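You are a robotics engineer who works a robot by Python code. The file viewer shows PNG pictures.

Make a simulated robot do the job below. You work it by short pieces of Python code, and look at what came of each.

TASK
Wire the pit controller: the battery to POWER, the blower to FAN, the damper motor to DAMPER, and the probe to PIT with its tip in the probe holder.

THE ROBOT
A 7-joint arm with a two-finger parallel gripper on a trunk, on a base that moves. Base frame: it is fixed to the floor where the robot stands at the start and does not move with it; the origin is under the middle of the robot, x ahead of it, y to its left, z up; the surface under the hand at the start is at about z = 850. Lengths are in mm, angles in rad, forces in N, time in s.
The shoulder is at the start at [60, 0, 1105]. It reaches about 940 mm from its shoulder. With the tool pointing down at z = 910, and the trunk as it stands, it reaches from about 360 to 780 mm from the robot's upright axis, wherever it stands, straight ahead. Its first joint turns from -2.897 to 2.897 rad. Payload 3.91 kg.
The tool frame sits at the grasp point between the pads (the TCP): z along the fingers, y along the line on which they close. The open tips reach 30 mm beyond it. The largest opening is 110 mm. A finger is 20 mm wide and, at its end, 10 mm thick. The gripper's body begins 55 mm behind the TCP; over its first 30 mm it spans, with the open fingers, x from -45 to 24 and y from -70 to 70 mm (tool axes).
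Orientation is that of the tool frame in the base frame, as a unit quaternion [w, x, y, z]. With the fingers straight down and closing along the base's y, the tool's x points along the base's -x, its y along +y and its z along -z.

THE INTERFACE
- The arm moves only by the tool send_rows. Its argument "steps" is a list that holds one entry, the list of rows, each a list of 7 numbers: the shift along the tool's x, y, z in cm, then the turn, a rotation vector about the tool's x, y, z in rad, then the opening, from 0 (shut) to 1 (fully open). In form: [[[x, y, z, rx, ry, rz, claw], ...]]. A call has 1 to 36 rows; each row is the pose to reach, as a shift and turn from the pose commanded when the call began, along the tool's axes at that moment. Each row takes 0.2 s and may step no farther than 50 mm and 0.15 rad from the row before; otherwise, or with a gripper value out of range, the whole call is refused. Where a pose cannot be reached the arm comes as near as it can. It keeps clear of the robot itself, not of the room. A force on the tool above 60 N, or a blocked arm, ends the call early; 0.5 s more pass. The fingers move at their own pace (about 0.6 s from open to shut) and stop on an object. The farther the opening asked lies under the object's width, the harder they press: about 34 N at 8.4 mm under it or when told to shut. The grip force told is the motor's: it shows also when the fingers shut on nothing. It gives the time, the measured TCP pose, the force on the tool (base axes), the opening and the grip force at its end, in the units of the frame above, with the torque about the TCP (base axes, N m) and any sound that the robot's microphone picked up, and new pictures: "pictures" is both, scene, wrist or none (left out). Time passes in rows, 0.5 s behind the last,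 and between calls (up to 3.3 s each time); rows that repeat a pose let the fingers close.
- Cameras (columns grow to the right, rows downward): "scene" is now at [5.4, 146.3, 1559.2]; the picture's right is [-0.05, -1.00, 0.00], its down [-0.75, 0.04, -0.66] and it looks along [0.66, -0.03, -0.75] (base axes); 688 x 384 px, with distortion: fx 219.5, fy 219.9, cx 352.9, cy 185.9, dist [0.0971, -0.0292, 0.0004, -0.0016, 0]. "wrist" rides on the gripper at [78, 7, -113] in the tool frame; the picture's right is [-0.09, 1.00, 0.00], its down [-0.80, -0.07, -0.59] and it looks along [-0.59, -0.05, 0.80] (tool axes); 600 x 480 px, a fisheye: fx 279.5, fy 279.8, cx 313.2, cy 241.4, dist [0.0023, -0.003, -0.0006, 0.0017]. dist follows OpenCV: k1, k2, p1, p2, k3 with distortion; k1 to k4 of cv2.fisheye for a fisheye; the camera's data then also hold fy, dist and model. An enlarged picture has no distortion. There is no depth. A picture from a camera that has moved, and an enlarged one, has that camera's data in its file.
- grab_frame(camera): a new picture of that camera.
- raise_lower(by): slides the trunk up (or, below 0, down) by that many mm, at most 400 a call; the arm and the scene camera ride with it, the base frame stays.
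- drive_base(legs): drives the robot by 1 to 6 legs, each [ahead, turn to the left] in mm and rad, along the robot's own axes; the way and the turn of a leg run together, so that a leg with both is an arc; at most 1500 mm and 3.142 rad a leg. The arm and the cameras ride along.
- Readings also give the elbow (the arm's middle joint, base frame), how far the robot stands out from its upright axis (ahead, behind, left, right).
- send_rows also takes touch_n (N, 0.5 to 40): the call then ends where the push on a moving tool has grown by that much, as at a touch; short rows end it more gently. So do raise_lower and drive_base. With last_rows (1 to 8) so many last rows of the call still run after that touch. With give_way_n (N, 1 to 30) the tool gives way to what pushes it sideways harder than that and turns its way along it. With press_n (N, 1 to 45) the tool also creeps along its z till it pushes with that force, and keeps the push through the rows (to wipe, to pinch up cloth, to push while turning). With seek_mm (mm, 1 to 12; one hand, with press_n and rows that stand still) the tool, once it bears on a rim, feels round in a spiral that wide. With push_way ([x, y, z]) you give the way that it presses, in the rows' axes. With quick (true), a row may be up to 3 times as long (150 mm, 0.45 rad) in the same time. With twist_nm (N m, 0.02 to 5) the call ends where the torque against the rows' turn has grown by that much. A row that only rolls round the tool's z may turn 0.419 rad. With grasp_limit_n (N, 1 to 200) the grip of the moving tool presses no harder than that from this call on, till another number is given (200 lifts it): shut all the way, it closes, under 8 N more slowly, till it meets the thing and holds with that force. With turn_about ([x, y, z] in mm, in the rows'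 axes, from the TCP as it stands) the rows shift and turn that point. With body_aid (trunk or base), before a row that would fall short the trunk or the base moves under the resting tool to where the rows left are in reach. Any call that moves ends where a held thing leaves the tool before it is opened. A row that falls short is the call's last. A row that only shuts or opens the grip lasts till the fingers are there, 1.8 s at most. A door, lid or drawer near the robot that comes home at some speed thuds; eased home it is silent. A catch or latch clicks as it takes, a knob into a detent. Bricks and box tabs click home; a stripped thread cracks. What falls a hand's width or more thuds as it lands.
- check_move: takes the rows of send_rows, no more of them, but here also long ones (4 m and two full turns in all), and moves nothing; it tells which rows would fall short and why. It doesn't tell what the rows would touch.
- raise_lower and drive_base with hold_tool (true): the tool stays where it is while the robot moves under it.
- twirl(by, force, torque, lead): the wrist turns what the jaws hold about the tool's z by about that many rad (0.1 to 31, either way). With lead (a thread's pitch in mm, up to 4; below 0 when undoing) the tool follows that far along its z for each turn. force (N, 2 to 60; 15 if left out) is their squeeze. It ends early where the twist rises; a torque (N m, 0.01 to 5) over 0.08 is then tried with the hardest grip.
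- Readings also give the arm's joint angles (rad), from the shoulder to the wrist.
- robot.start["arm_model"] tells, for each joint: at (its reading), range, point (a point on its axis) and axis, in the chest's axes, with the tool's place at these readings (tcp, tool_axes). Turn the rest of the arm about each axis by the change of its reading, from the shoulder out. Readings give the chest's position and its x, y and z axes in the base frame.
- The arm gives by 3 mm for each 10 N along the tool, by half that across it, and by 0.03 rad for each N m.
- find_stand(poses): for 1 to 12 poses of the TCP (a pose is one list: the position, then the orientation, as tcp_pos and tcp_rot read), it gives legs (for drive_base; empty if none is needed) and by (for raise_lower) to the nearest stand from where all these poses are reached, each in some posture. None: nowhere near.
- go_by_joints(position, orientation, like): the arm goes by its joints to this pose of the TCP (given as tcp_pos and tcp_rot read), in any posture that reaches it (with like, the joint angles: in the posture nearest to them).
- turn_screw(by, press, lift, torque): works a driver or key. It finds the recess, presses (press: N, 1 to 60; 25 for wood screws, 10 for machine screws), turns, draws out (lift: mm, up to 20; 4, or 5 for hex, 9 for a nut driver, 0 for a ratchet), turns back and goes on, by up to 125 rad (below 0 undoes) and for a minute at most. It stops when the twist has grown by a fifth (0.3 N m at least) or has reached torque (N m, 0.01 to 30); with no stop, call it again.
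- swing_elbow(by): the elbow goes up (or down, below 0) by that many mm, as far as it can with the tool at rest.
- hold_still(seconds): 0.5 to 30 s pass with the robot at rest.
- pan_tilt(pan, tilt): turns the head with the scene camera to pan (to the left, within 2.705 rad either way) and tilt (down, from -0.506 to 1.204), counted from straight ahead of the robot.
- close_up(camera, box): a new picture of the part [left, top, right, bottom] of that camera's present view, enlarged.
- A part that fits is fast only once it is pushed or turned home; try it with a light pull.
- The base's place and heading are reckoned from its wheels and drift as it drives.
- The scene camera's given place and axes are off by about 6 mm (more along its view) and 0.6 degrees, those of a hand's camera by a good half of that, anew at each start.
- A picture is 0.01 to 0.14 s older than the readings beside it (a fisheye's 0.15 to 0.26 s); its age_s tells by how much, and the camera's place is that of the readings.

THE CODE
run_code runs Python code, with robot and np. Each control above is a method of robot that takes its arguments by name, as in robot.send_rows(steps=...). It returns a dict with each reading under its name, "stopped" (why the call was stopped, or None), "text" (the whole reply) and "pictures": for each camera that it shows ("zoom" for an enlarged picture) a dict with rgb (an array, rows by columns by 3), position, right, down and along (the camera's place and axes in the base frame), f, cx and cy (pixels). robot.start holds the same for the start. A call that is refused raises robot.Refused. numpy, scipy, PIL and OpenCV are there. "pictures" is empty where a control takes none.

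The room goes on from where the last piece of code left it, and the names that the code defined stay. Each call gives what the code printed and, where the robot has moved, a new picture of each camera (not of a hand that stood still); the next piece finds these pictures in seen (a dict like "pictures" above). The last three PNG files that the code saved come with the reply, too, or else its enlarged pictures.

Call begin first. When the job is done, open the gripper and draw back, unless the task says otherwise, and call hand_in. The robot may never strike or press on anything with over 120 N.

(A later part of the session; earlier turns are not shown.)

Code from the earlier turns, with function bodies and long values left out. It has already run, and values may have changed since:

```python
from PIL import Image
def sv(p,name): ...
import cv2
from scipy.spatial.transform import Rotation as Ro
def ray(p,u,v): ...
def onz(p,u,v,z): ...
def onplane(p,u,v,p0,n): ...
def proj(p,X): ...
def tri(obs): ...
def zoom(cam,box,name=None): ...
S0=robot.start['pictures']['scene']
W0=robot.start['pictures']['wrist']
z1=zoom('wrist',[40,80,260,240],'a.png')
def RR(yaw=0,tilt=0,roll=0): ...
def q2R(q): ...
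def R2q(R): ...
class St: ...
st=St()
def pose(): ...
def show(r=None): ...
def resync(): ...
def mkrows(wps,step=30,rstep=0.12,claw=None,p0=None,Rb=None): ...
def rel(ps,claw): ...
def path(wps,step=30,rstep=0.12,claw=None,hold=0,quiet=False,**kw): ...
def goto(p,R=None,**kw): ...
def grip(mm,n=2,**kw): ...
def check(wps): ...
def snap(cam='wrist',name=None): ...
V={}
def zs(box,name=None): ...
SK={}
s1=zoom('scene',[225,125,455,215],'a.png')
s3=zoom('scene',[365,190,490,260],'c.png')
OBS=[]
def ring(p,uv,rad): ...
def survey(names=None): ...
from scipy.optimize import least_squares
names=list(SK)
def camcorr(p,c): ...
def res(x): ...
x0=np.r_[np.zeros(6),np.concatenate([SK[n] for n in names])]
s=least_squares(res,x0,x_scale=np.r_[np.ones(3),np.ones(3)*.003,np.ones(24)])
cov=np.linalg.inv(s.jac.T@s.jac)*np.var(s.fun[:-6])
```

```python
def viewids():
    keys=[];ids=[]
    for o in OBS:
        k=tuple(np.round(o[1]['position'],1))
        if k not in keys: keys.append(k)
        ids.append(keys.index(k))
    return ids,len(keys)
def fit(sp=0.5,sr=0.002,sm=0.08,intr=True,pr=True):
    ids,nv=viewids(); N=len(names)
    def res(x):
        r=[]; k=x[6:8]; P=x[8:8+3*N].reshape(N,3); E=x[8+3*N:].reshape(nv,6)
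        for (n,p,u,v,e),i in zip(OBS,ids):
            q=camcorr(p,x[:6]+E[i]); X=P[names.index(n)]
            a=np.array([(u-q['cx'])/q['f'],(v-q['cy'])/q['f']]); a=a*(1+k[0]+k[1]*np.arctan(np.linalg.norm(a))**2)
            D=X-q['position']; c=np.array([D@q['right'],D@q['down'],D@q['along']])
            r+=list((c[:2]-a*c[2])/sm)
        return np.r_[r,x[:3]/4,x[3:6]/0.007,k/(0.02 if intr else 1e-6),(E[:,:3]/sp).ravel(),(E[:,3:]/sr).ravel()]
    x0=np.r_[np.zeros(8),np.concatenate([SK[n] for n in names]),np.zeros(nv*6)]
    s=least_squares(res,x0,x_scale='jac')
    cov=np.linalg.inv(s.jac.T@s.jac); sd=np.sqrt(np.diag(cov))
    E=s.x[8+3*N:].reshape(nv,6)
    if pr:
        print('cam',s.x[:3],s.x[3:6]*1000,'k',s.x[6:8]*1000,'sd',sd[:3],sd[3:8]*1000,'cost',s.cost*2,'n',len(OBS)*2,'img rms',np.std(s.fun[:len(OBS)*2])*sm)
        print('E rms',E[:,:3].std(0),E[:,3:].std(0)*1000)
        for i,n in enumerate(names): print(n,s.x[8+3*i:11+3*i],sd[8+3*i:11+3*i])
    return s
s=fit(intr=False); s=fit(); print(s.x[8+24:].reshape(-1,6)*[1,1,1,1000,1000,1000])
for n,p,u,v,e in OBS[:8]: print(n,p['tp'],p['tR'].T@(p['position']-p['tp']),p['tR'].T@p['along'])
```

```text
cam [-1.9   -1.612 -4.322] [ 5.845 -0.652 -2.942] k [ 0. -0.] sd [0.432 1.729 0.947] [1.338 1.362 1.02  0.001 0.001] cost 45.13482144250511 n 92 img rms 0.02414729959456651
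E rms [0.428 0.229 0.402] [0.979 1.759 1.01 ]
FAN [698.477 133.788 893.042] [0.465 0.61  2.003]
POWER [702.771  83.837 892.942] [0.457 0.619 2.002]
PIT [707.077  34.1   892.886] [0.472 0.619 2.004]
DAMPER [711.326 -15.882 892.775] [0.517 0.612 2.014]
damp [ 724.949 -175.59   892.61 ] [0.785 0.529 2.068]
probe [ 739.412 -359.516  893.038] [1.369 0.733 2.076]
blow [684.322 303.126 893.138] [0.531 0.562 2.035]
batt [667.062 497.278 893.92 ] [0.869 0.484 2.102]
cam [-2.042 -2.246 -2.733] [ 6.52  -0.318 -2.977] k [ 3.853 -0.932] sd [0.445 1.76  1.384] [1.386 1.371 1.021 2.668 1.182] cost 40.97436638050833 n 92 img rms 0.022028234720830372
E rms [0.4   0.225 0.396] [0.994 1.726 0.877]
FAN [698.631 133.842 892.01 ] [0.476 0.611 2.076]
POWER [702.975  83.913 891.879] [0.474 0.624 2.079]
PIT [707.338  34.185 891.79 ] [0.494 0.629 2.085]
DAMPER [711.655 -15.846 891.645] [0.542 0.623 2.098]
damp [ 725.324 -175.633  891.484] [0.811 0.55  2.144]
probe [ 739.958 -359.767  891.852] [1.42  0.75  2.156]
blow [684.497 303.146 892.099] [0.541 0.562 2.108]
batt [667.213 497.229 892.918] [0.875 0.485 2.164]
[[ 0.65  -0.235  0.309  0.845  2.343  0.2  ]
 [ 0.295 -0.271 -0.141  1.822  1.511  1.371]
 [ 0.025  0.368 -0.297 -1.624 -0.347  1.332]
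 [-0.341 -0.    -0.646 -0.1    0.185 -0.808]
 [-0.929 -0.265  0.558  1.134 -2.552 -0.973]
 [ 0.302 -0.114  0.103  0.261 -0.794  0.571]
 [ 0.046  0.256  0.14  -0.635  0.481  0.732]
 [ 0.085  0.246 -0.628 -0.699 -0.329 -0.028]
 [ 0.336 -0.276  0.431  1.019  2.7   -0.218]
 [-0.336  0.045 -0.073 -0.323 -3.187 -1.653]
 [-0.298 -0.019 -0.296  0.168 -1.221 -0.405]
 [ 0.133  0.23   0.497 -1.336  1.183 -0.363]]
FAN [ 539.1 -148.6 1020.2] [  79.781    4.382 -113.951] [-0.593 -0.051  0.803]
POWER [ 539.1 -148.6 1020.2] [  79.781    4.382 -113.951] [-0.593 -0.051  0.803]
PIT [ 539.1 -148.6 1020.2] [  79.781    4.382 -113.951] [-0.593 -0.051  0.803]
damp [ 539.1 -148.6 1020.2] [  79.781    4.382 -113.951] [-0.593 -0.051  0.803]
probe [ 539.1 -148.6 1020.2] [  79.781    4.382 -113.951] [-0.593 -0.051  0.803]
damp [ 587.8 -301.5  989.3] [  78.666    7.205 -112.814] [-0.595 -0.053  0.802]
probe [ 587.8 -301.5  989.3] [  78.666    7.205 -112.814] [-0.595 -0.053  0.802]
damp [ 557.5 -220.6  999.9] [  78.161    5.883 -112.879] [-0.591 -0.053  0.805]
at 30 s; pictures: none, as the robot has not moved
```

```python
s=fit(intr=False,pr=False); CC=s.x[:6].copy()
for i,n in enumerate(names): SK[n]=s.x[8+3*i:11+3*i].copy()
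YAW=4.87; AX=np.array([np.cos(np.radians(YAW)),np.sin(np.radians(YAW)),0]); LAT=np.array([-AX[1],AX[0],0]); UP=np.array([0,0,1.])
cc=lambda p: camcorr(p,CC)
print([ (n,round(float(SK[n]@AX),1),round(float(SK[n]@LAT),1)) for n in names])
F0=SK['FAN']
print('ctrl top',onplane(cc(V['a1']),565,440,F0,AX),'bottom',onplane(cc(V['a1']),528,150,F0,AX),onplane(cc(V['a1']),32,218,F0,AX))
print('damper box top',onplane(cc(V['a3']),326,362,F0,AX),'probe top',onplane(cc(V['a3']),97,386,F0,AX),onplane(cc(V['a3']),132,281,F0,AX))
w=seen['wrist']
print('blower box top',onplane(cc(w),80,165,F0,AX),onplane(cc(w),166,211,F0,AX))
print('fan centre',tri([(cc(w),105,215),(cc(V['a']),474,217)]))
print('pipe end',tri([(cc(w),14,216),(s1,302,116)]))
for n,uv in dict(bl_far_tip=(331,220),bl_far_back=(303,227),bl_near_tip=(338,241),bl_near_back=(307,249)).items(): print(n,onz(s1,*uv,856))
for n,uv in dict(a=(88,472),b=(125,464),c=(85,446),d=(128,436)).items(): print(n,onz(cc(V['a2']),*uv,856))
for n,uv in dict(g1t=(627,227),g1b=(551,192),g2t=(613,273),g2b=(534,238),y1t=(174,212),y1b=(103,227),y2t=(196,264),y2b=(62,294)).items(): print(n,onz(s3,*uv,856))
```

```text
[('FAN', 707.3, 74.0), ('POWER', 707.4, 23.9), ('PIT', 707.4, -26.1), ('DAMPER', 707.4, -76.2), ('damp', 707.4, -236.5), ('probe', 706.2, -421.0), ('blow', 707.6, 243.9), ('batt', 706.9, 438.9)]
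ctrl top [696.128 161.357 972.704] bottom [696.157 161.013 851.61 ] [713.463 -42.099 850.826]
damper box top [ 728.253 -215.685  927.601] probe top [ 742.237 -379.809  925.918] [ 742.253 -379.999  850.631]
blower box top [687.691 260.38  942.625] [679.895 351.883 950.877]
fan centre (array([700.709, 301.272, 968.442]), [0.21, 0.21])
pipe end (array([721.004, 216.694, 995.621]), [1.61, 1.61])
bl_far_tip [659.188 184.761 856.   ]
bl_far_back [647.62  224.204 856.   ]
bl_near_tip [619.065 175.079 856.   ]
bl_near_back [606.563 217.615 856.   ]
a [662.861 190.609 856.   ]
b [654.951 232.238 856.   ]
c [622.676 179.714 856.   ]
d [614.834 222.69  856.   ]
g1t [ 382.698 -319.47   856.   ]
g1b [ 410.963 -279.806  856.   ]
g2t [ 350.816 -296.778  856.   ]
g2b [ 377.706 -255.795  856.   ]
y1t [407.974 -25.687 856.   ]
y1b [399.137  22.592 856.   ]
y2t [369.792 -33.183 856.   ]
y2b [353.247  54.689 856.   ]
at 30 s; pictures: none, as the robot has not moved
```

```python
check([((400,480,1020),RR(90,25)),((320,520,950),RR(90,25)),((320,520,875),RR(90,25)),((280,520,875),RR(90,25))])
path([((400,480,1020),RR(90,25)),((305,515,950),RR(90,25))],hold=3,claw=40/110)
print(st.r['joint angles'],st.r['elbow'])
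V['w1']=snap()
u,v=proj(cc(V['w1']),(303,525,856)); print(u,v)
V['w1z']=zs([u-70,v-70,u+70,v+70],'a.png')
```

```text
every row is in reach
t 33.2 pos [306.0, 514.0, 948.6] rot [-0.152, 0.691, -0.691, -0.15] F [0.7, 0.8, -0.3] M [0.03, 0.0, 0.0] gap 39.9 gf 0.1 stop None
    ['mean force: [0.02, 0.18, -0.01]', "joints allow a turn about the tool's z of: [4.538, -3.491]"]
[-0.297, 0.969, 1.086, 1.871, -1.255, 0.602, 0.438] [360.6, 127.6, 1305.7]
316.32812388456495 136.9611532018236
at 33 s; pictures: scene, wrist, a.png
```

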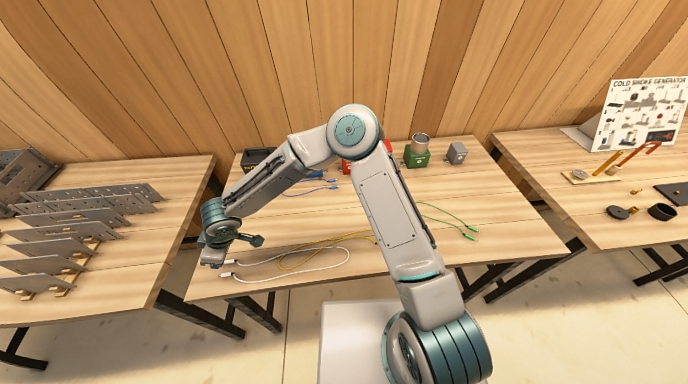

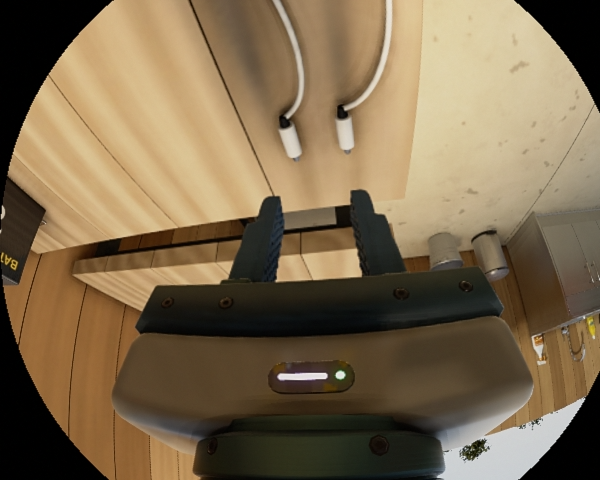

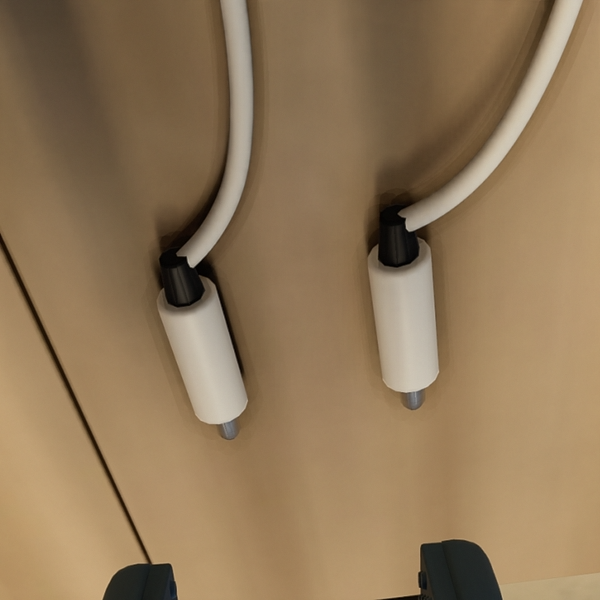

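```python
goto((305,585,930),RR(90,0),hold=3)
V['w2']=snap()
u,v=proj(cc(V['w2']),(303,525,856)); print(u,v)
V['w2z']=zs([u-60,v-55,u+60,v+55],'a.png')
```

```text
t 34.7 pos [307.5, 584.8, 927.1] rot [0.0, -0.707, 0.707, -0.002] F [-0.3, 0.6, 0.3] M [0.01, 0.04, 0.02] gap 39.9 gf 0.1 stop None
    ['mean force: [0.44, -0.02, -0.02]', "joints allow a turn about the tool's z of: [3.84, -3.142]"]
312.82127460939114 98.66457289902053
at 35 s; pictures: scene, wrist, a.png
```

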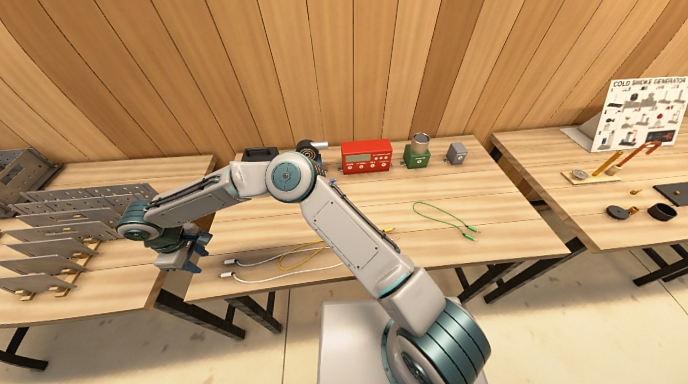

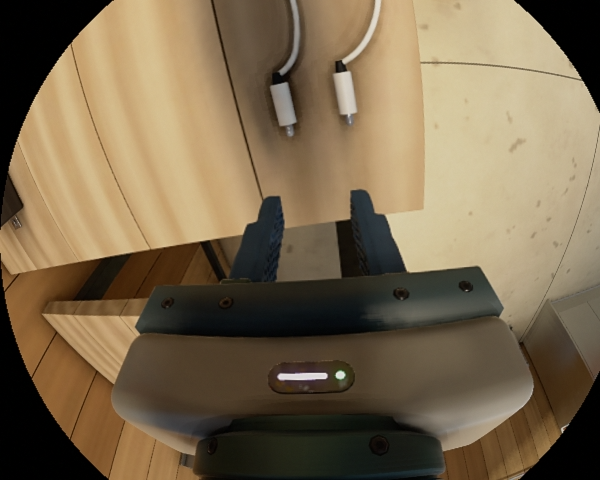

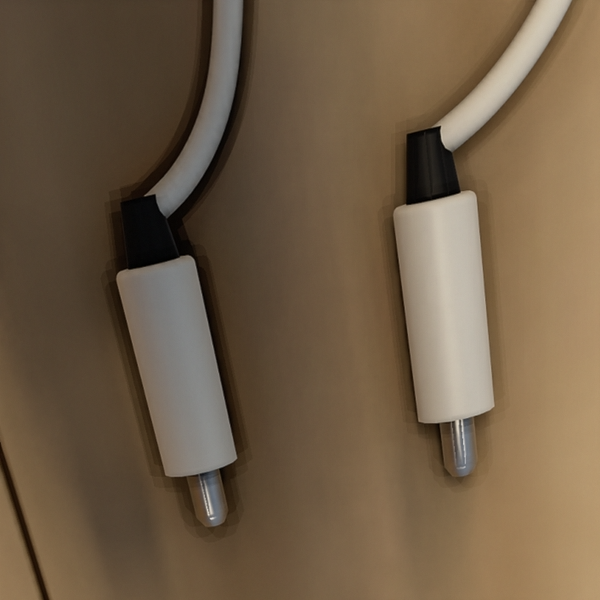

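```python
q=cc(V['w2z']); zc=856.5
def meas(q,bl,br,fl,fr,tip,z=856.5):
    P=[onz(q,*a,z) for a in (bl,br,fl,fr,tip)]
    B=(P[0]+P[1])/2;F=(P[2]+P[3])/2; d=(F-B)/np.linalg.norm(F-B)
    print('dia',np.linalg.norm(P[0]-P[1]),np.linalg.norm(P[2]-P[3]),'len',np.linalg.norm(F-B),'pin',(P[4]-F)@d,'front',F,'head',np.degrees(np.arctan2(d[1],d[0])))
    return F,d
Fw1,dw1=meas(q,(115,272),(194,256),(165,475),(237,460),(215,527))
Fw2,dw2=meas(q,(392,208),(476,191),(419,422),(494,407),(461,477))
print('pin dia',np.linalg.norm(onz(q,440,440,zc)-onz(q,475,434,zc)))
print(tri([(q,215,525),(cc(V['w1z']),230,435)]),tri([(q,461,475),(cc(V['w1z']),413,405)]))
def circ(C,d,r,n=48):
    a=np.cross(d,[0,0,1.]);a/=np.linalg.norm(a);b=np.cross(d,a)
    t=np.linspace(0,2*np.pi,n); return C+r*(np.outer(np.cos(t),a)+np.outer(np.sin(t),b))
def overlay(q,items,name,col=(255,0,0)):
    im=q['rgb'].copy()
    for P in items:
        uv=np.array([proj(q,X) for X in P]); cv2.polylines(im,[np.round(uv*16).astype(np.int32)],False,col,1,cv2.LINE_AA,4)
    Image.fromarray(im).save(name)
def plugmodel(F,d,L=32,R=6.5,pl=10,pr=2.75):
    return [circ(F,d,R),circ(F-L*d,d,R),circ(F+(pl-1.5)*d,d,pr),np.array([F-45*d,F+pl*d])]
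overlay(cc(V['w1z']),plugmodel(Fw1,dw1)+plugmodel(Fw2,dw2),'a.png')
overlay(q,plugmodel(Fw1,dw1)+plugmodel(Fw2,dw2),'b.png')
```

```text
dia 11.668797762473309 11.72999418500125 len 27.713058213290047 pin 9.213073155951353 front [320.775 540.412 856.5  ] head 95.74903831664876
dia 11.72307647658448 11.556985738782343 len 27.714708016781913 pin 9.118135718205417 front [280.501 536.214 856.5  ] head 96.14910455222787
pin dia 5.440578899823384
(array([320.136, 549.895, 853.94 ]), [0.14, 0.14]) (array([279.496, 545.557, 854.089]), [0.06, 0.06])
at 35 s; pictures: a.png, b.png
```

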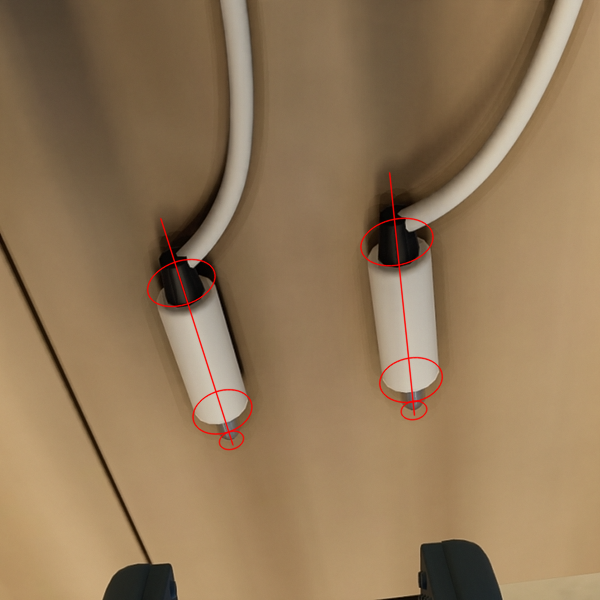

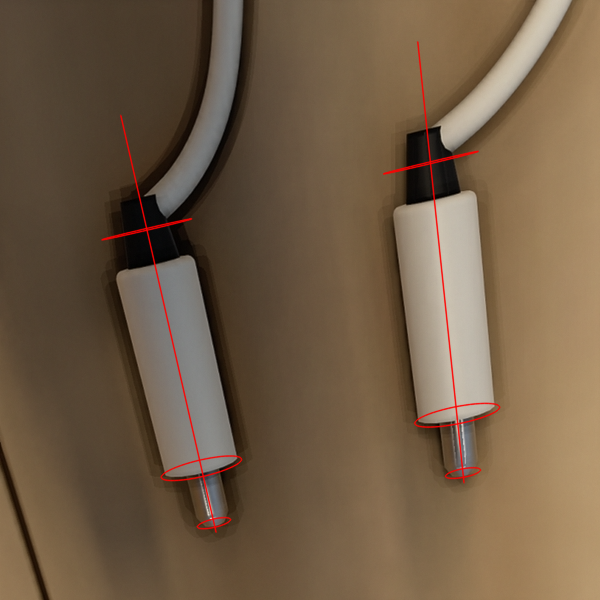

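```python
Ms=[];Ps=[];kk=set()
for n,p,u,v,e in OBS:
    k=tuple(p['tp'])
    if k in kk: continue
    kk.add(k); Ms.append(p['tR'].T@np.stack([p['right'],p['down'],p['along']],1)); Ps.append(p['tR'].T@(p['position']-p['tp']))
Mt=Ro.from_matrix(np.array(Ms)).mean().as_matrix(); Pt=np.mean(Ps,0); print(Mt,Pt,np.std(Ps,0))
print(np.std([Ro.from_matrix(Mt.T@m).as_rotvec() for m in Ms],0))
Pt=np.array([78.2,6.9,-113.0])
def tc(p):
    q=dict(p); q['position']=Pt; q['right'],q['down'],q['along']=Mt.T; return camcorr(q,CC)
print(tc(V['w2'])['position'])
goto((380,500,930),RR(96,25),hold=2,claw=1.0)
def fingers(g): return [np.array([[10,s*g/2,0],[10,s*g/2,30],[-10,s*g/2,30],[-10,s*g/2,0]]) for s in(1,-1)]
V['f110l']=zs([170,170,270,270]); V['f110r']=zs([375,160,475,260])
overlay(tc(V['f110l']),fingers(110.2),'a.png'); overlay(tc(V['f110r']),fingers(110.2),'b.png')
grip(12,3)
V['f12']=zs([265,165,365,265]); overlay(tc(V['f12']),fingers(st.r['finger_gap']),'c.png')
```

```text
[[-0.088 -0.801 -0.592]
 [ 0.996 -0.071 -0.053]
 [ 0.    -0.594  0.804]] [  79.267    7.052 -113.128] [0.641 1.194 0.613]
[0.002 0.001 0.001]
[  82.218    5.349 -115.518]
t 36.2 pos [379.2, 499.4, 928.4] rot [-0.145, 0.725, -0.655, -0.16] F [-0.2, 0.3, -0.1] M [-0.01, 0.01, 0.03] gap 110.1 gf 0.1 stop None
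    ['mean force: [-0.25, -0.35, 0.2]', "joints allow a turn about the tool's z of: [4.712, -3.142]"]
t 37.6 pos [379.3, 499.5, 928.5] rot [-0.144, 0.724, -0.655, -0.16] F [0.5, 0.3, -0.2] M [0.02, 0.01, -0.03] gap 11.4 gf 0.1 stop None
    ['mean force: [0.03, -0.04, 0.03]', "joints allow a turn about the tool's z of: [4.712, -3.142]"]
at 38 s; pictures: scene, wrist, a.png, b.png, c.png
```

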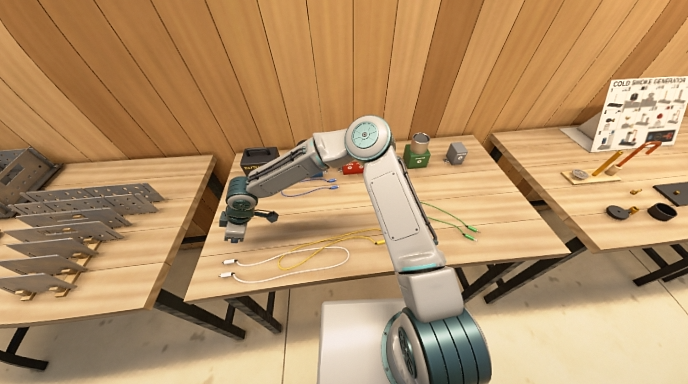

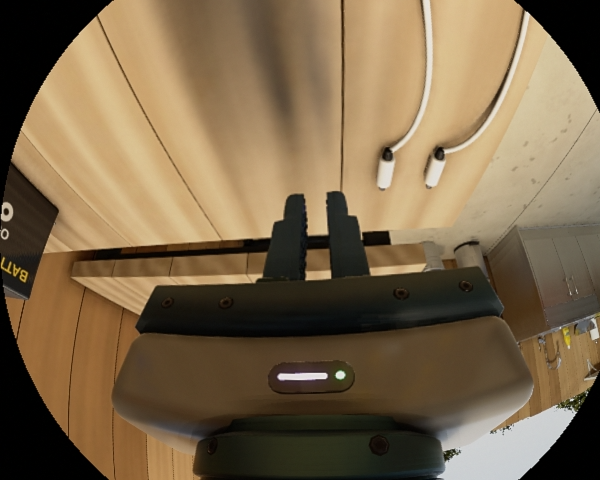

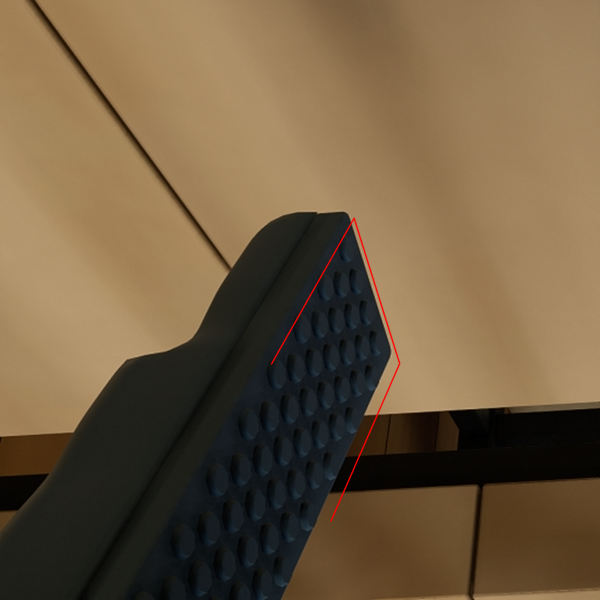

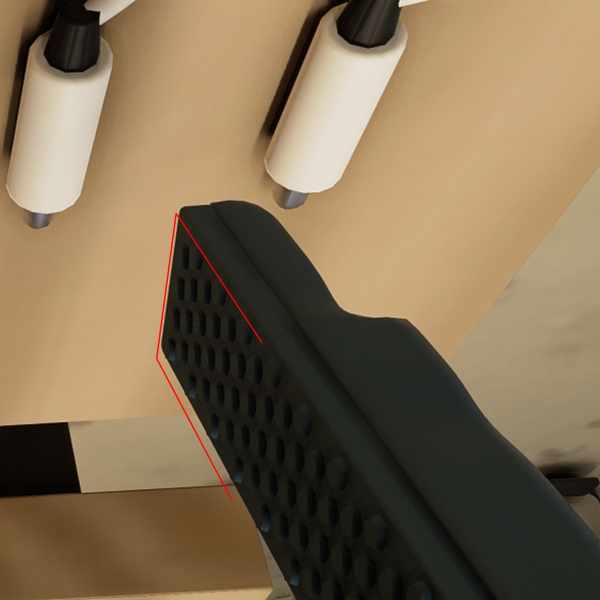

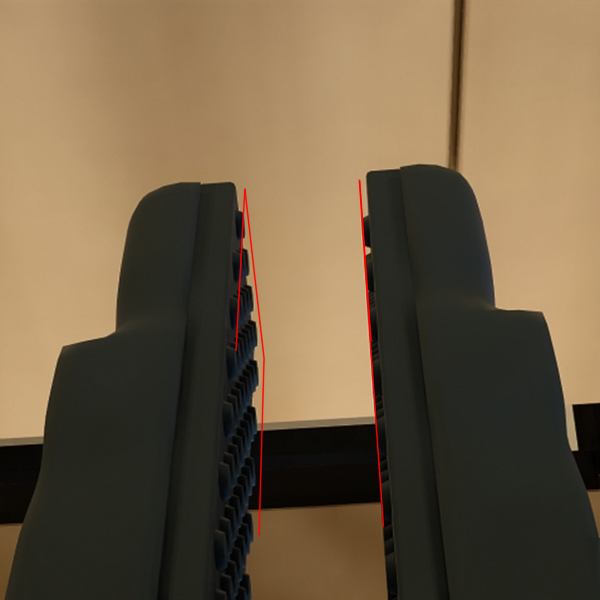

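```python
FO=[(V['f110l'],(10,-55.7,30),(348,211)),(V['f110l'],(-10,-55.7,30),(392,355)),(V['f110r'],(10,55.7,30),(180,206)),(V['f110r'],(-10,55.7,30),(162,349)),(V['f12'],(10,-6.4,30),(235,182)),(V['f12'],(10,6.4,30),(367,170))]
Pt=np.array([78.7,7.0,-113.1])
def tcx(p,c):
    q=dict(p); q['position']=Pt; q['right'],q['down'],q['along']=Mt.T; return camcorr(q,c)
def fit2(sp=0.6,sr=0.002,sm=0.05):
    ids,nv=viewids(); N=len(names)
    def res(x):
        r=[]; P=x[6:6+3*N].reshape(N,3); E=x[6+3*N:].reshape(nv,6)
        for (n,p,u,v,e),i in zip(OBS,ids):
            q=camcorr(p,x[:6]+E[i]); X=P[names.index(n)]
            r+=list((proj(q,X)-[u,v])/q['f']*((X-q['position'])@q['along'])/sm)
        for p,X,uv in FO:
            r+=list((proj(tcx(p,x[:6]),X)-uv)/6)
        return np.r_[r,x[:3]/4,x[3:6]/0.007,(E[:,:3]/sp).ravel(),(E[:,3:]/sr).ravel(),(P[:,2]-P[:,2].mean())/0.3,(P@AX-(P@AX).mean())/0.4]
    s=least_squares(res,np.r_[CC,np.concatenate([SK[n] for n in names]),np.zeros(nv*6)],x_scale='jac'); return s
s=fit2(); CC=s.x[:6].copy(); print(CC)
for i,n in enumerate(names): SK[n]=s.x[6+3*i:9+3*i].copy(); print(n,SK[n])
tc=lambda p: tcx(p,CC)
print([np.round(proj(tc(p),X)-uv,1) for p,X,uv in FO], tc(V['f12'])['position'])
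from scipy.ndimage import map_coordinates, gaussian_filter
from scipy.spatial import ConvexHull
def hd(yaw,pitch=0):
    a,b=np.radians([yaw,pitch]); return np.array([np.cos(a)*np.cos(b),np.sin(a)*np.cos(b),np.sin(b)])
def circ(C,d,r,n=48):
    a=np.cross(d,[0,0,1.]);a/=np.linalg.norm(a);b=np.cross(d,a)
    t=np.linspace(0,2*np.pi,n); return C+r*(np.outer(np.cos(t),a)+np.outer(np.sin(t),b))
def pj(q,P):
    X=np.asarray(P)-q['position']; z=X@q['along']; return np.stack([q['cx']+q['f']*(X@q['right'])/z,q['cy']+q['f']*(X@q['down'])/z],1)
def sil(q,F,d,L=28,R=6):
    uv=pj(q,np.r_[circ(F-0.6*d,d,R,41),circ(F-(L-0.6)*d,d,R,41),circ(F,d,R-0.6,41),circ(F-L*d,d,R-0.6,41)]); return uv[ConvexHull(uv).vertices]
def sdist(H,P):
    E=np.roll(H,-1,0)-H; l=np.linalg.norm(E,axis=1); ok=l>1e-6; n=np.stack([E[:,1],-E[:,0]],1)[ok]/l[ok,None]
    return ((P[:,None,:]-H[ok][None])*n[None]).sum(2).max(1)
def fitplug(q,F,yaw,L=28,R=6,ws=(24,14,8,5),freez=False):
    lab=gaussian_filter(cv2.cvtColor(q['rgb'],cv2.COLOR_RGB2LAB).astype(float)*[0.5,1.5,1.5],(1,1,0))
    x=np.r_[F,yaw]; z0=F[2]
    for w in ws:
        H=sil(q,x[:3],hd(x[3]),L,R); Hc=np.r_[H,H[:1]]; sl=np.r_[0,np.cumsum(np.linalg.norm(np.diff(Hc,axis=0),axis=1))]
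        t=np.linspace(0,sl[-1],140,endpoint=False); f=lambda t:np.stack([np.interp(t%sl[-1],sl,Hc[:,0]),np.interp(t%sl[-1],sl,Hc[:,1])],1)
        P=f(t); T=f(t+3)-f(t-3); T/=np.linalg.norm(T,axis=1)[:,None]; Nn=np.stack([T[:,1],-T[:,0]],1)
        o=np.arange(-w,w+.1,.5); Q=P[:,None]+o[None,:,None]*Nn[:,None]
        val=np.stack([map_coordinates(lab[...,c],[Q[...,1],Q[...,0]],order=1,mode='nearest') for c in range(3)],-1)
        g=np.linalg.norm(np.gradient(val,axis=1),axis=2); k=g.argmax(1); EP=Q[np.arange(len(P)),k]; ok=g.max(1)>0.6
        EP=EP[ok]
        s=least_squares(lambda x:np.r_[sdist(sil(q,x[:3],hd(x[3]),L,R),EP),(x[2]-z0)*(0.01 if freez else 100)],x,loss='cauchy',f_scale=max(1.5,w/5)); x=s.x
    return x[:3],x[3],float(np.median(np.abs(s.fun)))
def plugmodel(F,d,L=28,R=6,pl=9.5,pr=2.75):
    return [circ(F,d,R),circ(F-L*d,d,R),circ(F+(pl-1.5)*d,d,pr),np.array([F-38*d,F+pl*d])]
TH=20; ZT=850
def grasp_pose(F,yaw,up=0,back=24.7):
    p=np.array(F,float)-back*hd(yaw); p[2]=ZT+30*np.cos(np.radians(TH))+10*np.sin(np.radians(TH))+up
    return p,RR(yaw,TH)
def zat(X,half=50,name=None):
    w=snap(); u,v=proj(cc(w),X); return zs([u-half,v-half,u+half,v+half],name)
for k in ['w1z','w2z']:
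    for F0 in (Fw1,Fw2): print(k,fitplug(cc(V[k]),np.r_[F0[:2],856],96),fitplug(cc(V[k]),np.r_[F0[:2],856],96,freez=True))
p,R=grasp_pose(Fw1,96,up=25); goto(p,R,claw=26/110,hold=3)
z=zat(np.r_[Fw1[:2],856]-14*hd(96)); F,yw,e=fitplug(cc(z),np.r_[Fw1[:2],856],96); print(F,yw,e)
overlay(cc(z),plugmodel(F,hd(yw)),'a.png')
```

```text
[-1.935 -0.364 -4.701  0.006 -0.    -0.004]
FAN [698.609 133.633 894.397]
POWER [702.901  83.691 894.351]
PIT [707.203  33.964 894.347]
DAMPER [711.442 -15.997 894.299]
damp [ 725.057 -175.567  894.289]
probe [ 740.506 -359.947  894.329]
blow [684.358 302.967 894.356]
batt [667.609 497.263 894.523]
[array([ 2.4, -0.4]), array([3.9, 0.7]), array([-1.7,  0.4]), array([-3.4,  2.2]), array([ 2.3, -1. ]), array([-1.5,  1.1])] [  81.946    5.347 -116.664]
w1z (array([321.111, 540.741, 855.999]), np.float64(95.89529803489872), 0.47730678177382124) (array([321.269, 541.812, 854.826]), np.float64(95.88860967952908), 0.05495110401450312)
w1z (array([280.501, 536.454, 855.999]), np.float64(96.08036823664446), 0.5260485622164275) (array([280.369, 537.379, 854.934]), np.float64(96.09794193072392), 0.4735189121375485)
w2z (array([321.036, 541.499, 855.997]), np.float64(96.04352110977028), 0.824739315477423) (array([321.33 , 541.841, 853.409]), np.float64(96.17654820404888), 0.08178102649305785)
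w2z (array([280.563, 537.263, 855.997]), np.float64(96.18335179569267), 0.9889427358459663) (array([280.285, 537.542, 853.136]), np.float64(96.1735599855044), 0.06926348249054792)
t 38.9 pos [324.8, 516.6, 905.0] rot [-0.116, 0.73, -0.662, -0.128] F [0.3, 0.1, -0.3] M [0.02, 0.01, -0.02] gap 25.5 gf 0.1 stop None
    ['mean force: [0.15, 0.11, -0.21]', "joints allow a turn about the tool's z of: [4.538, -3.316]"]
[321.242 539.897 855.999] 96.05781207463376 0.5145528053633122
at 39 s; pictures: scene, wrist, a.png
```

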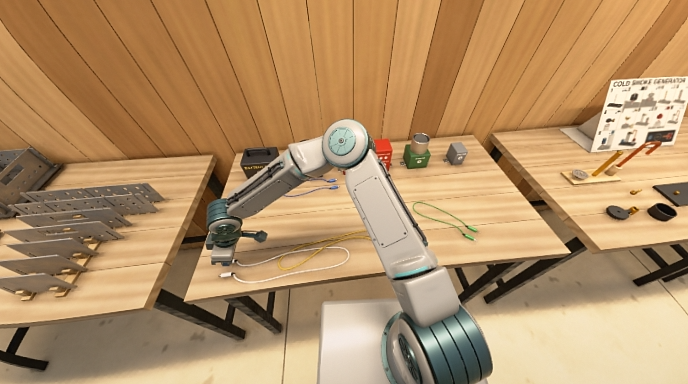

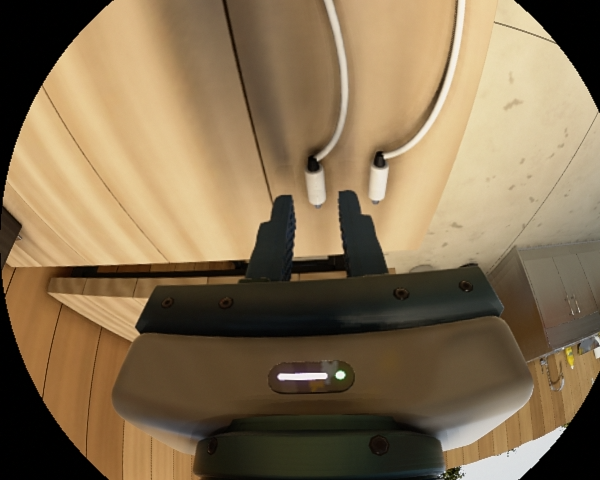

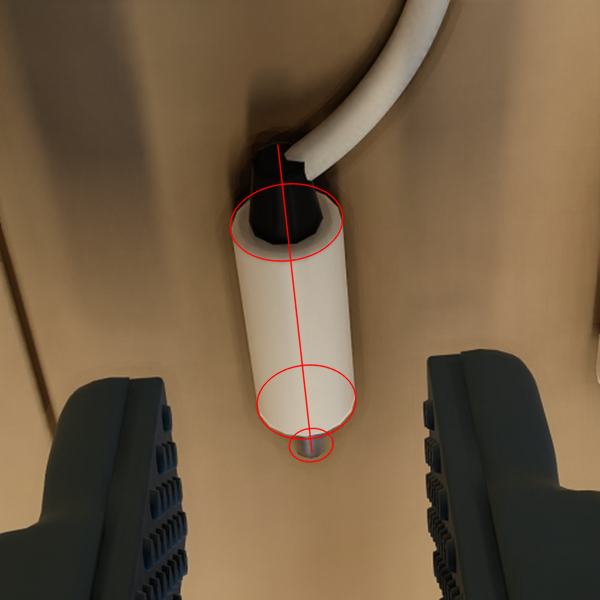

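```python
def vc(p,cp=None,cR=None):
    cp=st.cp if cp is None else cp; cR=st.cR if cR is None else cR
    q=tc(p); q['position']=cp+cR@q['position']
    for k in('right','down','along'): q[k]=cR@q[k]
    return q
F,yw,e=fitplug(vc(z),F,96,freez=True); print(F,yw,e)
F,yw,e=fitplug(vc(z),np.r_[F[:2],856],96); print(F,yw,e)
p,R=grasp_pose(F,yw,up=6); goto(p,R,step=10,hold=2)
z=zat(F-14*hd(yw)); F,yw,e=fitplug(vc(z),F,yw); print(F,yw,e,fitplug(vc(z),F,yw,freez=True))
overlay(vc(z),plugmodel(F,hd(yw)),'a.png')
p,R=grasp_pose(F,yw,up=-4); print(p)
goto(p,R,step=0.6,touch_n=3)
```

```text
[320.679 540.722 857.68 ] 96.42805739606096 0.46891311917081757
[320.549 542.646 856.002] 96.3910724380825 0.42228362992520746
t 39.8 pos [324.6, 518.2, 884.5] rot [-0.115, 0.733, -0.658, -0.13] F [0.2, -0.2, -0.6] M [0.01, 0.0, 0.0] gap 25.5 gf 0.0 stop None
    ['mean force: [0.07, -0.28, -0.14]', "joints allow a turn about the tool's z of: [4.538, -3.142]"]
[319.958 543.741 856.006] 96.27810051148343 0.9601402119359395 (array([320.221, 540.436, 858.449]), np.float64(96.30692011868487), 0.48945874802393696)
[322.659 519.189 877.611]
t 42.4 pos [325.9, 519.4, 881.5] rot [-0.115, 0.732, -0.658, -0.129] F [0.1, -0.8, 1.2] M [0.01, 0.02, 0.0] gap 25.7 gf 0.0 stop stopped in row 10: the force on the tool changed by as much as was asked; the commanded pose now lies on the row's line, as far along as the tool got
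    ["joints allow a turn about the tool's z of: [4.538, -3.316]", "stopped in row 10: the force on the tool changed by as much as was asked; the commanded pose now lies on the row's line, as far along as the tool got"]
at 42 s; pictures: scene, wrist, a.png
```

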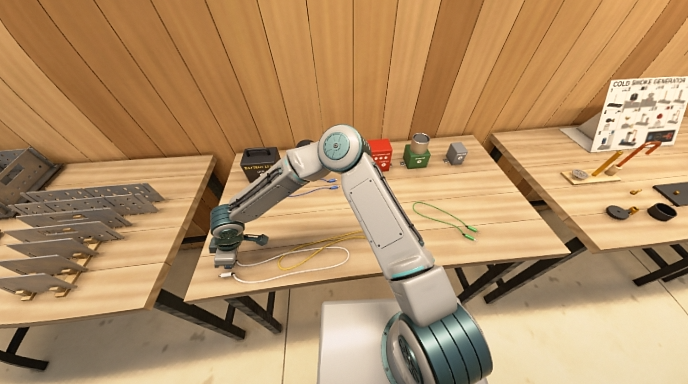

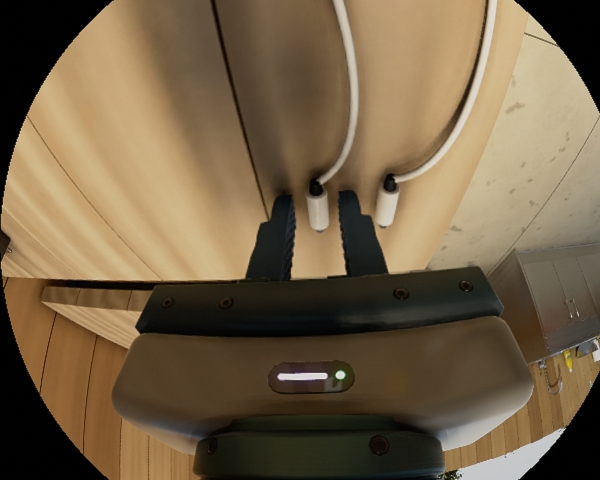

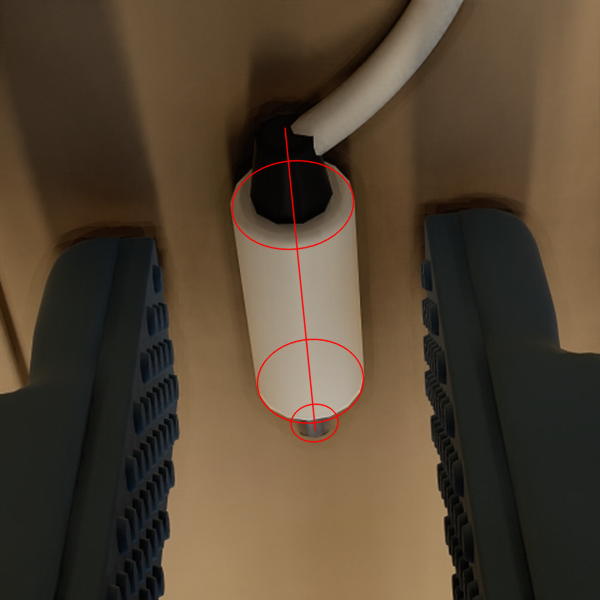

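```python
def inhand_free(F,yw,name='a.png'):
    z=zs([267,165,367,265]); q=vc(z)
    F,yw,e=fitplug(q,F,yw); F2=fitplug(q,F,yw,freez=True)
    d=hd(yw); print('F',F,yw,e,'free',F2,'\n ahead',(F-st.cp)@d,'side',(F-14*d-st.cp)@st.cR[:,1],'yawerr',np.degrees(np.arcsin(d@st.cR[:,1])))
    overlay(q,plugmodel(F,d),name); return z,F,yw
F=st.cp+24.7*hd(yw); F[2]=856
z,F,yw=inhand_free(F,yw)
goto(st.cp+[0,0,0.8],None,hold=2)
z,F,yw=inhand_free(F,yw,'b.png')
```

```text
F [322.677 540.987 856.   ] 96.03166158125558 0.4987173112741914 free (array([322.672, 541.044, 855.952]), np.float64(96.0348905177944), 0.4691697949361373) 
 ahead 21.806478101651134 side 0.8901488846535617 yawerr -0.07728562910340762
t 43.1 pos [323.9, 518.4, 882.4] rot [-0.115, 0.732, -0.658, -0.129] F [-0.2, 0.5, -0.3] M [0.0, -0.01, 0.02] gap 25.5 gf 0.0 stop None
    ['mean force: [-0.01, -0.25, -0.37]', "joints allow a turn about the tool's z of: [4.538, -3.316]"]
F [323.702 541.581 855.999] 96.03707098839863 0.5027598138937819 free (array([323.692, 541.761, 855.843]), np.float64(96.02317245920493), 0.5317397268706281) 
 ahead 22.2888133030743 side -0.19392823489866104 yawerr -0.0718762273063077
at 43 s; pictures: scene, wrist, a.png, b.png
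```

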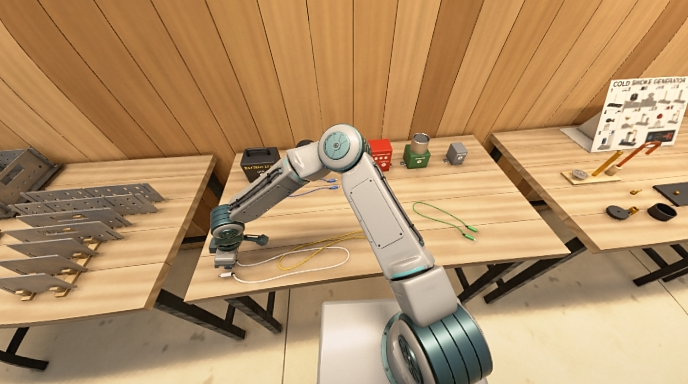

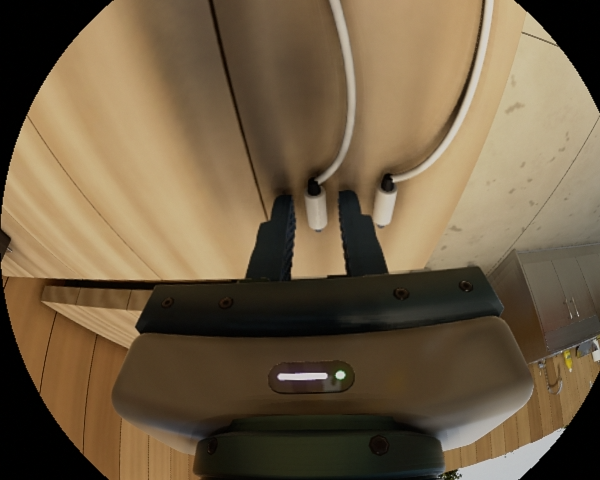

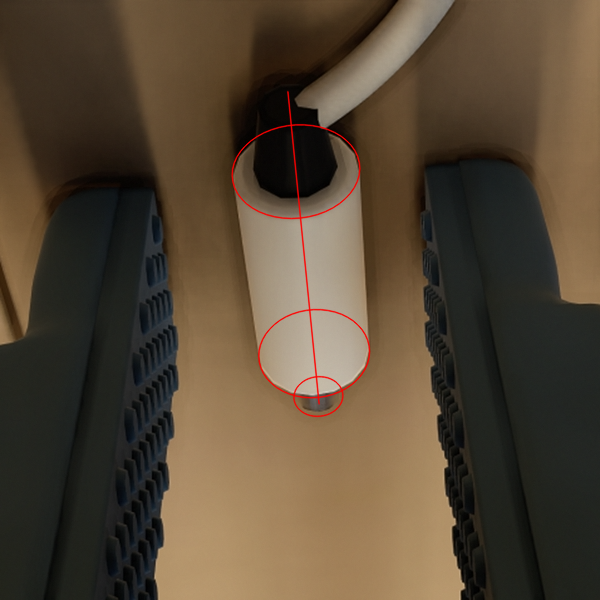

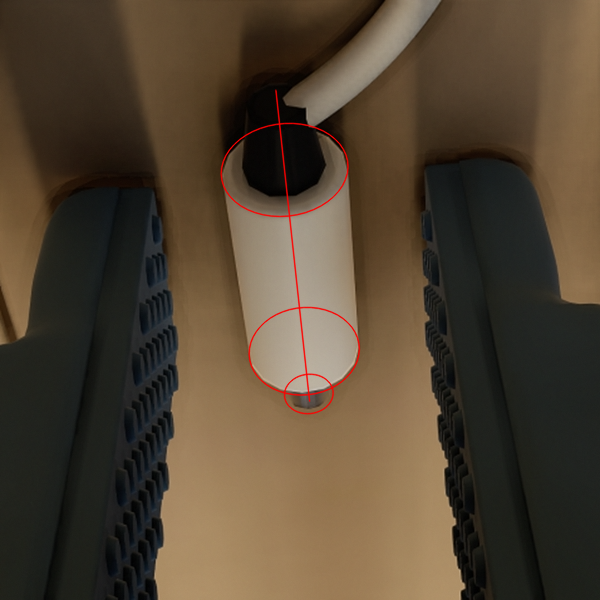

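```python
goto(st.cp-2*hd(yw),None,hold=2,quiet=True)
z,F,yw=inhand_free(F,yw,'a.png')
st.Fh=st.cR.T@(F-st.cp); st.dh=st.cR.T@hd(yw); print(st.Fh,st.dh)
grip(13,2); grip(0,3)
V['h0']=zs([267,165,367,265]); 
goto(st.cp+[0,0,40],None,step=10,hold=2)
V['h1']=zs([267,165,367,265])
def ov_hand(z,name,**k): overlay(tc(z),plugmodel(st.Fh,st.dh,**k),name)
ov_hand(V['h0'],'b.png'); ov_hand(V['h1'],'c.png')
```

```text
F [323.756 541.506 855.999] 96.04205314538257 0.5075498122027177 free (array([323.763, 541.447, 856.042]), np.float64(96.03933508289109), 0.5181032193936312) 
 ahead 24.20848351465969 side -0.24374741900321187 yawerr -0.06689407524607643
[-13.801  -0.26   32.974] [-0.94  -0.001  0.341]
t 44.6 pos [323.1, 518.1, 880.9] rot [-0.115, 0.732, -0.658, -0.129] F [0.2, -0.9, 0.7] M [-0.03, 0.0, -0.01] gap 12.5 gf 0.0 stop None
    ['mean force: [0.21, 0.2, -0.05]', "joints allow a turn about the tool's z of: [4.538, -3.316]"]
t 45.6 pos [323.2, 517.6, 881.6] rot [-0.115, 0.732, -0.658, -0.129] F [-0.7, 0.3, 0.9] M [-0.04, 0.01, -0.03] gap 10.7 gf 33.7 stop None
    ['mean force: [-0.23, -0.14, 0.07]', "joints allow a turn about the tool's z of: [4.538, -3.316]"]
t 46.9 pos [322.0, 518.3, 920.7] rot [-0.115, 0.733, -0.658, -0.13] F [0.1, 0.2, -0.5] M [-0.02, 0.0, 0.02] gap 10.7 gf 34.4 stop None
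    ['mean force: [0.3, -0.13, 0.44]', "joints allow a turn about the tool's z of: [4.538, -3.142]"]
at 47 s; pictures: scene, wrist, a.png, b.png, c.png
```

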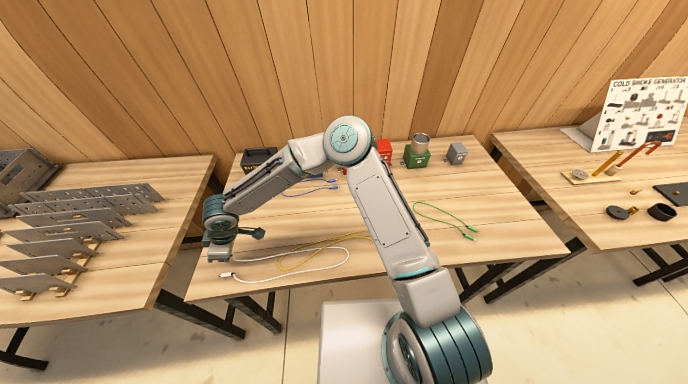

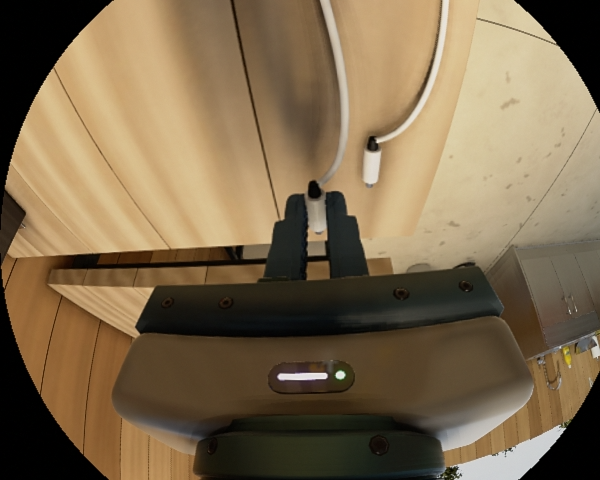

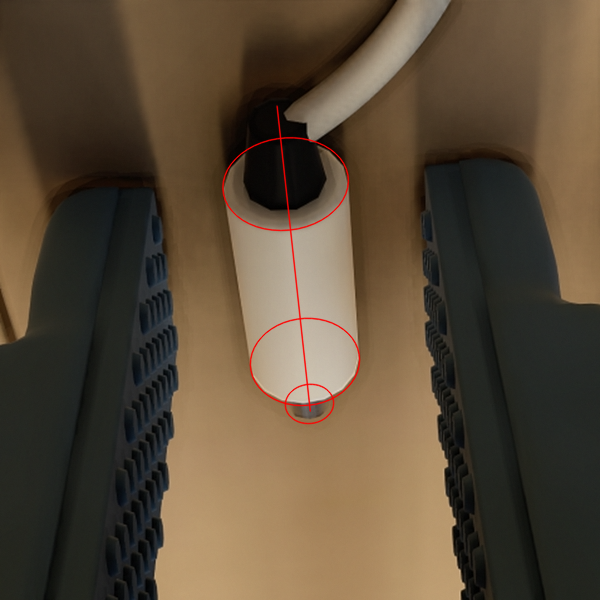

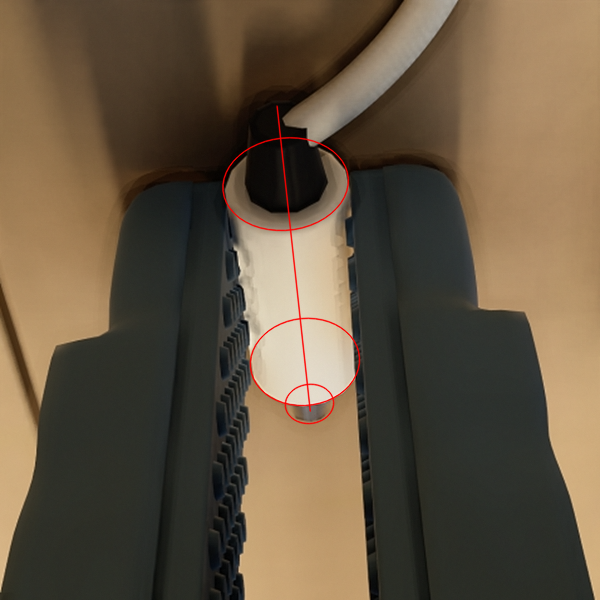

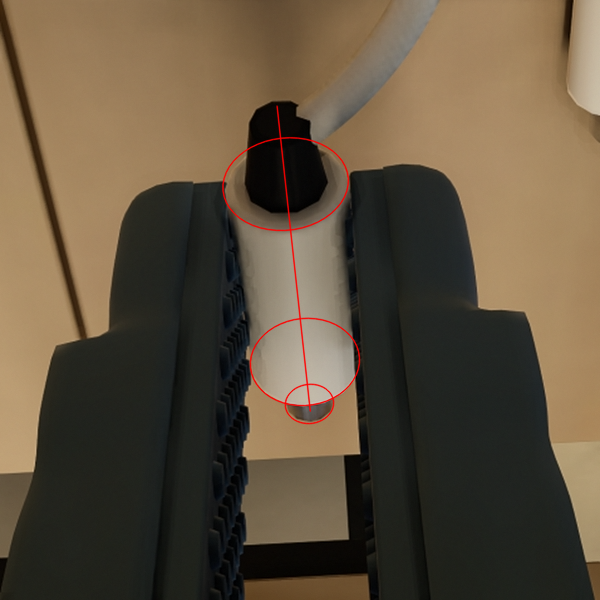

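```python
st.Fh=np.array([-14.0,-0.05,32.8]); st.pl=9.5
RI=RR(YAW,TH)
def ins_pose(S,gap,R=None):
    R=RI if R is None else R
    return np.array(S)-(st.pl+gap)*AX-R@st.Fh,R
rr=[]
for n,p,u,v,e in OBS:
    q=cc(p); t=np.linspace(0,2*np.pi,24,endpoint=False); a=np.radians(e[2])
    U=np.stack([u+e[1][0]/2*np.cos(t)*np.cos(a)-e[1][1]/2*np.sin(t)*np.sin(a),v+e[1][0]/2*np.cos(t)*np.sin(a)+e[1][1]/2*np.sin(t)*np.cos(a)],1)
    P=np.array([onplane(q,*x,SK[n],AX) for x in U]); rr.append(np.linalg.norm(P-P.mean(0),axis=1).mean())
print('ring r',np.mean(rr),np.std(rr))
p,R=ins_pose(SK['POWER'],25); print(p)
path([((340,490,970),st.cR),((480,230,980),RR(30,TH)),(p-30*AX+[0,0,30],R),(p,R)],step=18,rstep=0.08,hold=3)
print(st.r['joint angles'])
z=zs([237,140,397,300],'a.png'); V['p1']=z
z=zs([267,165,367,265]); overlay(tc(z),plugmodel(st.Fh,st.dh),'b.png')
```

```text
ring r 8.971782455305265 0.06573729313608243
[644.235  78.743 920.384]
t 55.3 pos [643.4, 77.0, 921.4] rot [0.174, -0.043, 0.984, 0.008] F [1.0, 0.4, 0.2] M [0.01, 0.01, -0.03] gap 10.7 gf 34.4 stop None
    ['mean force: [-0.11, 0.29, -0.19]', "joints allow a turn about the tool's z of: [3.84, -4.014]"]
[0.354, 0.834, 0.684, 1.784, -1.114, 0.534, 0.925]
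at 55 s; pictures: scene, wrist, a.png, b.png
```

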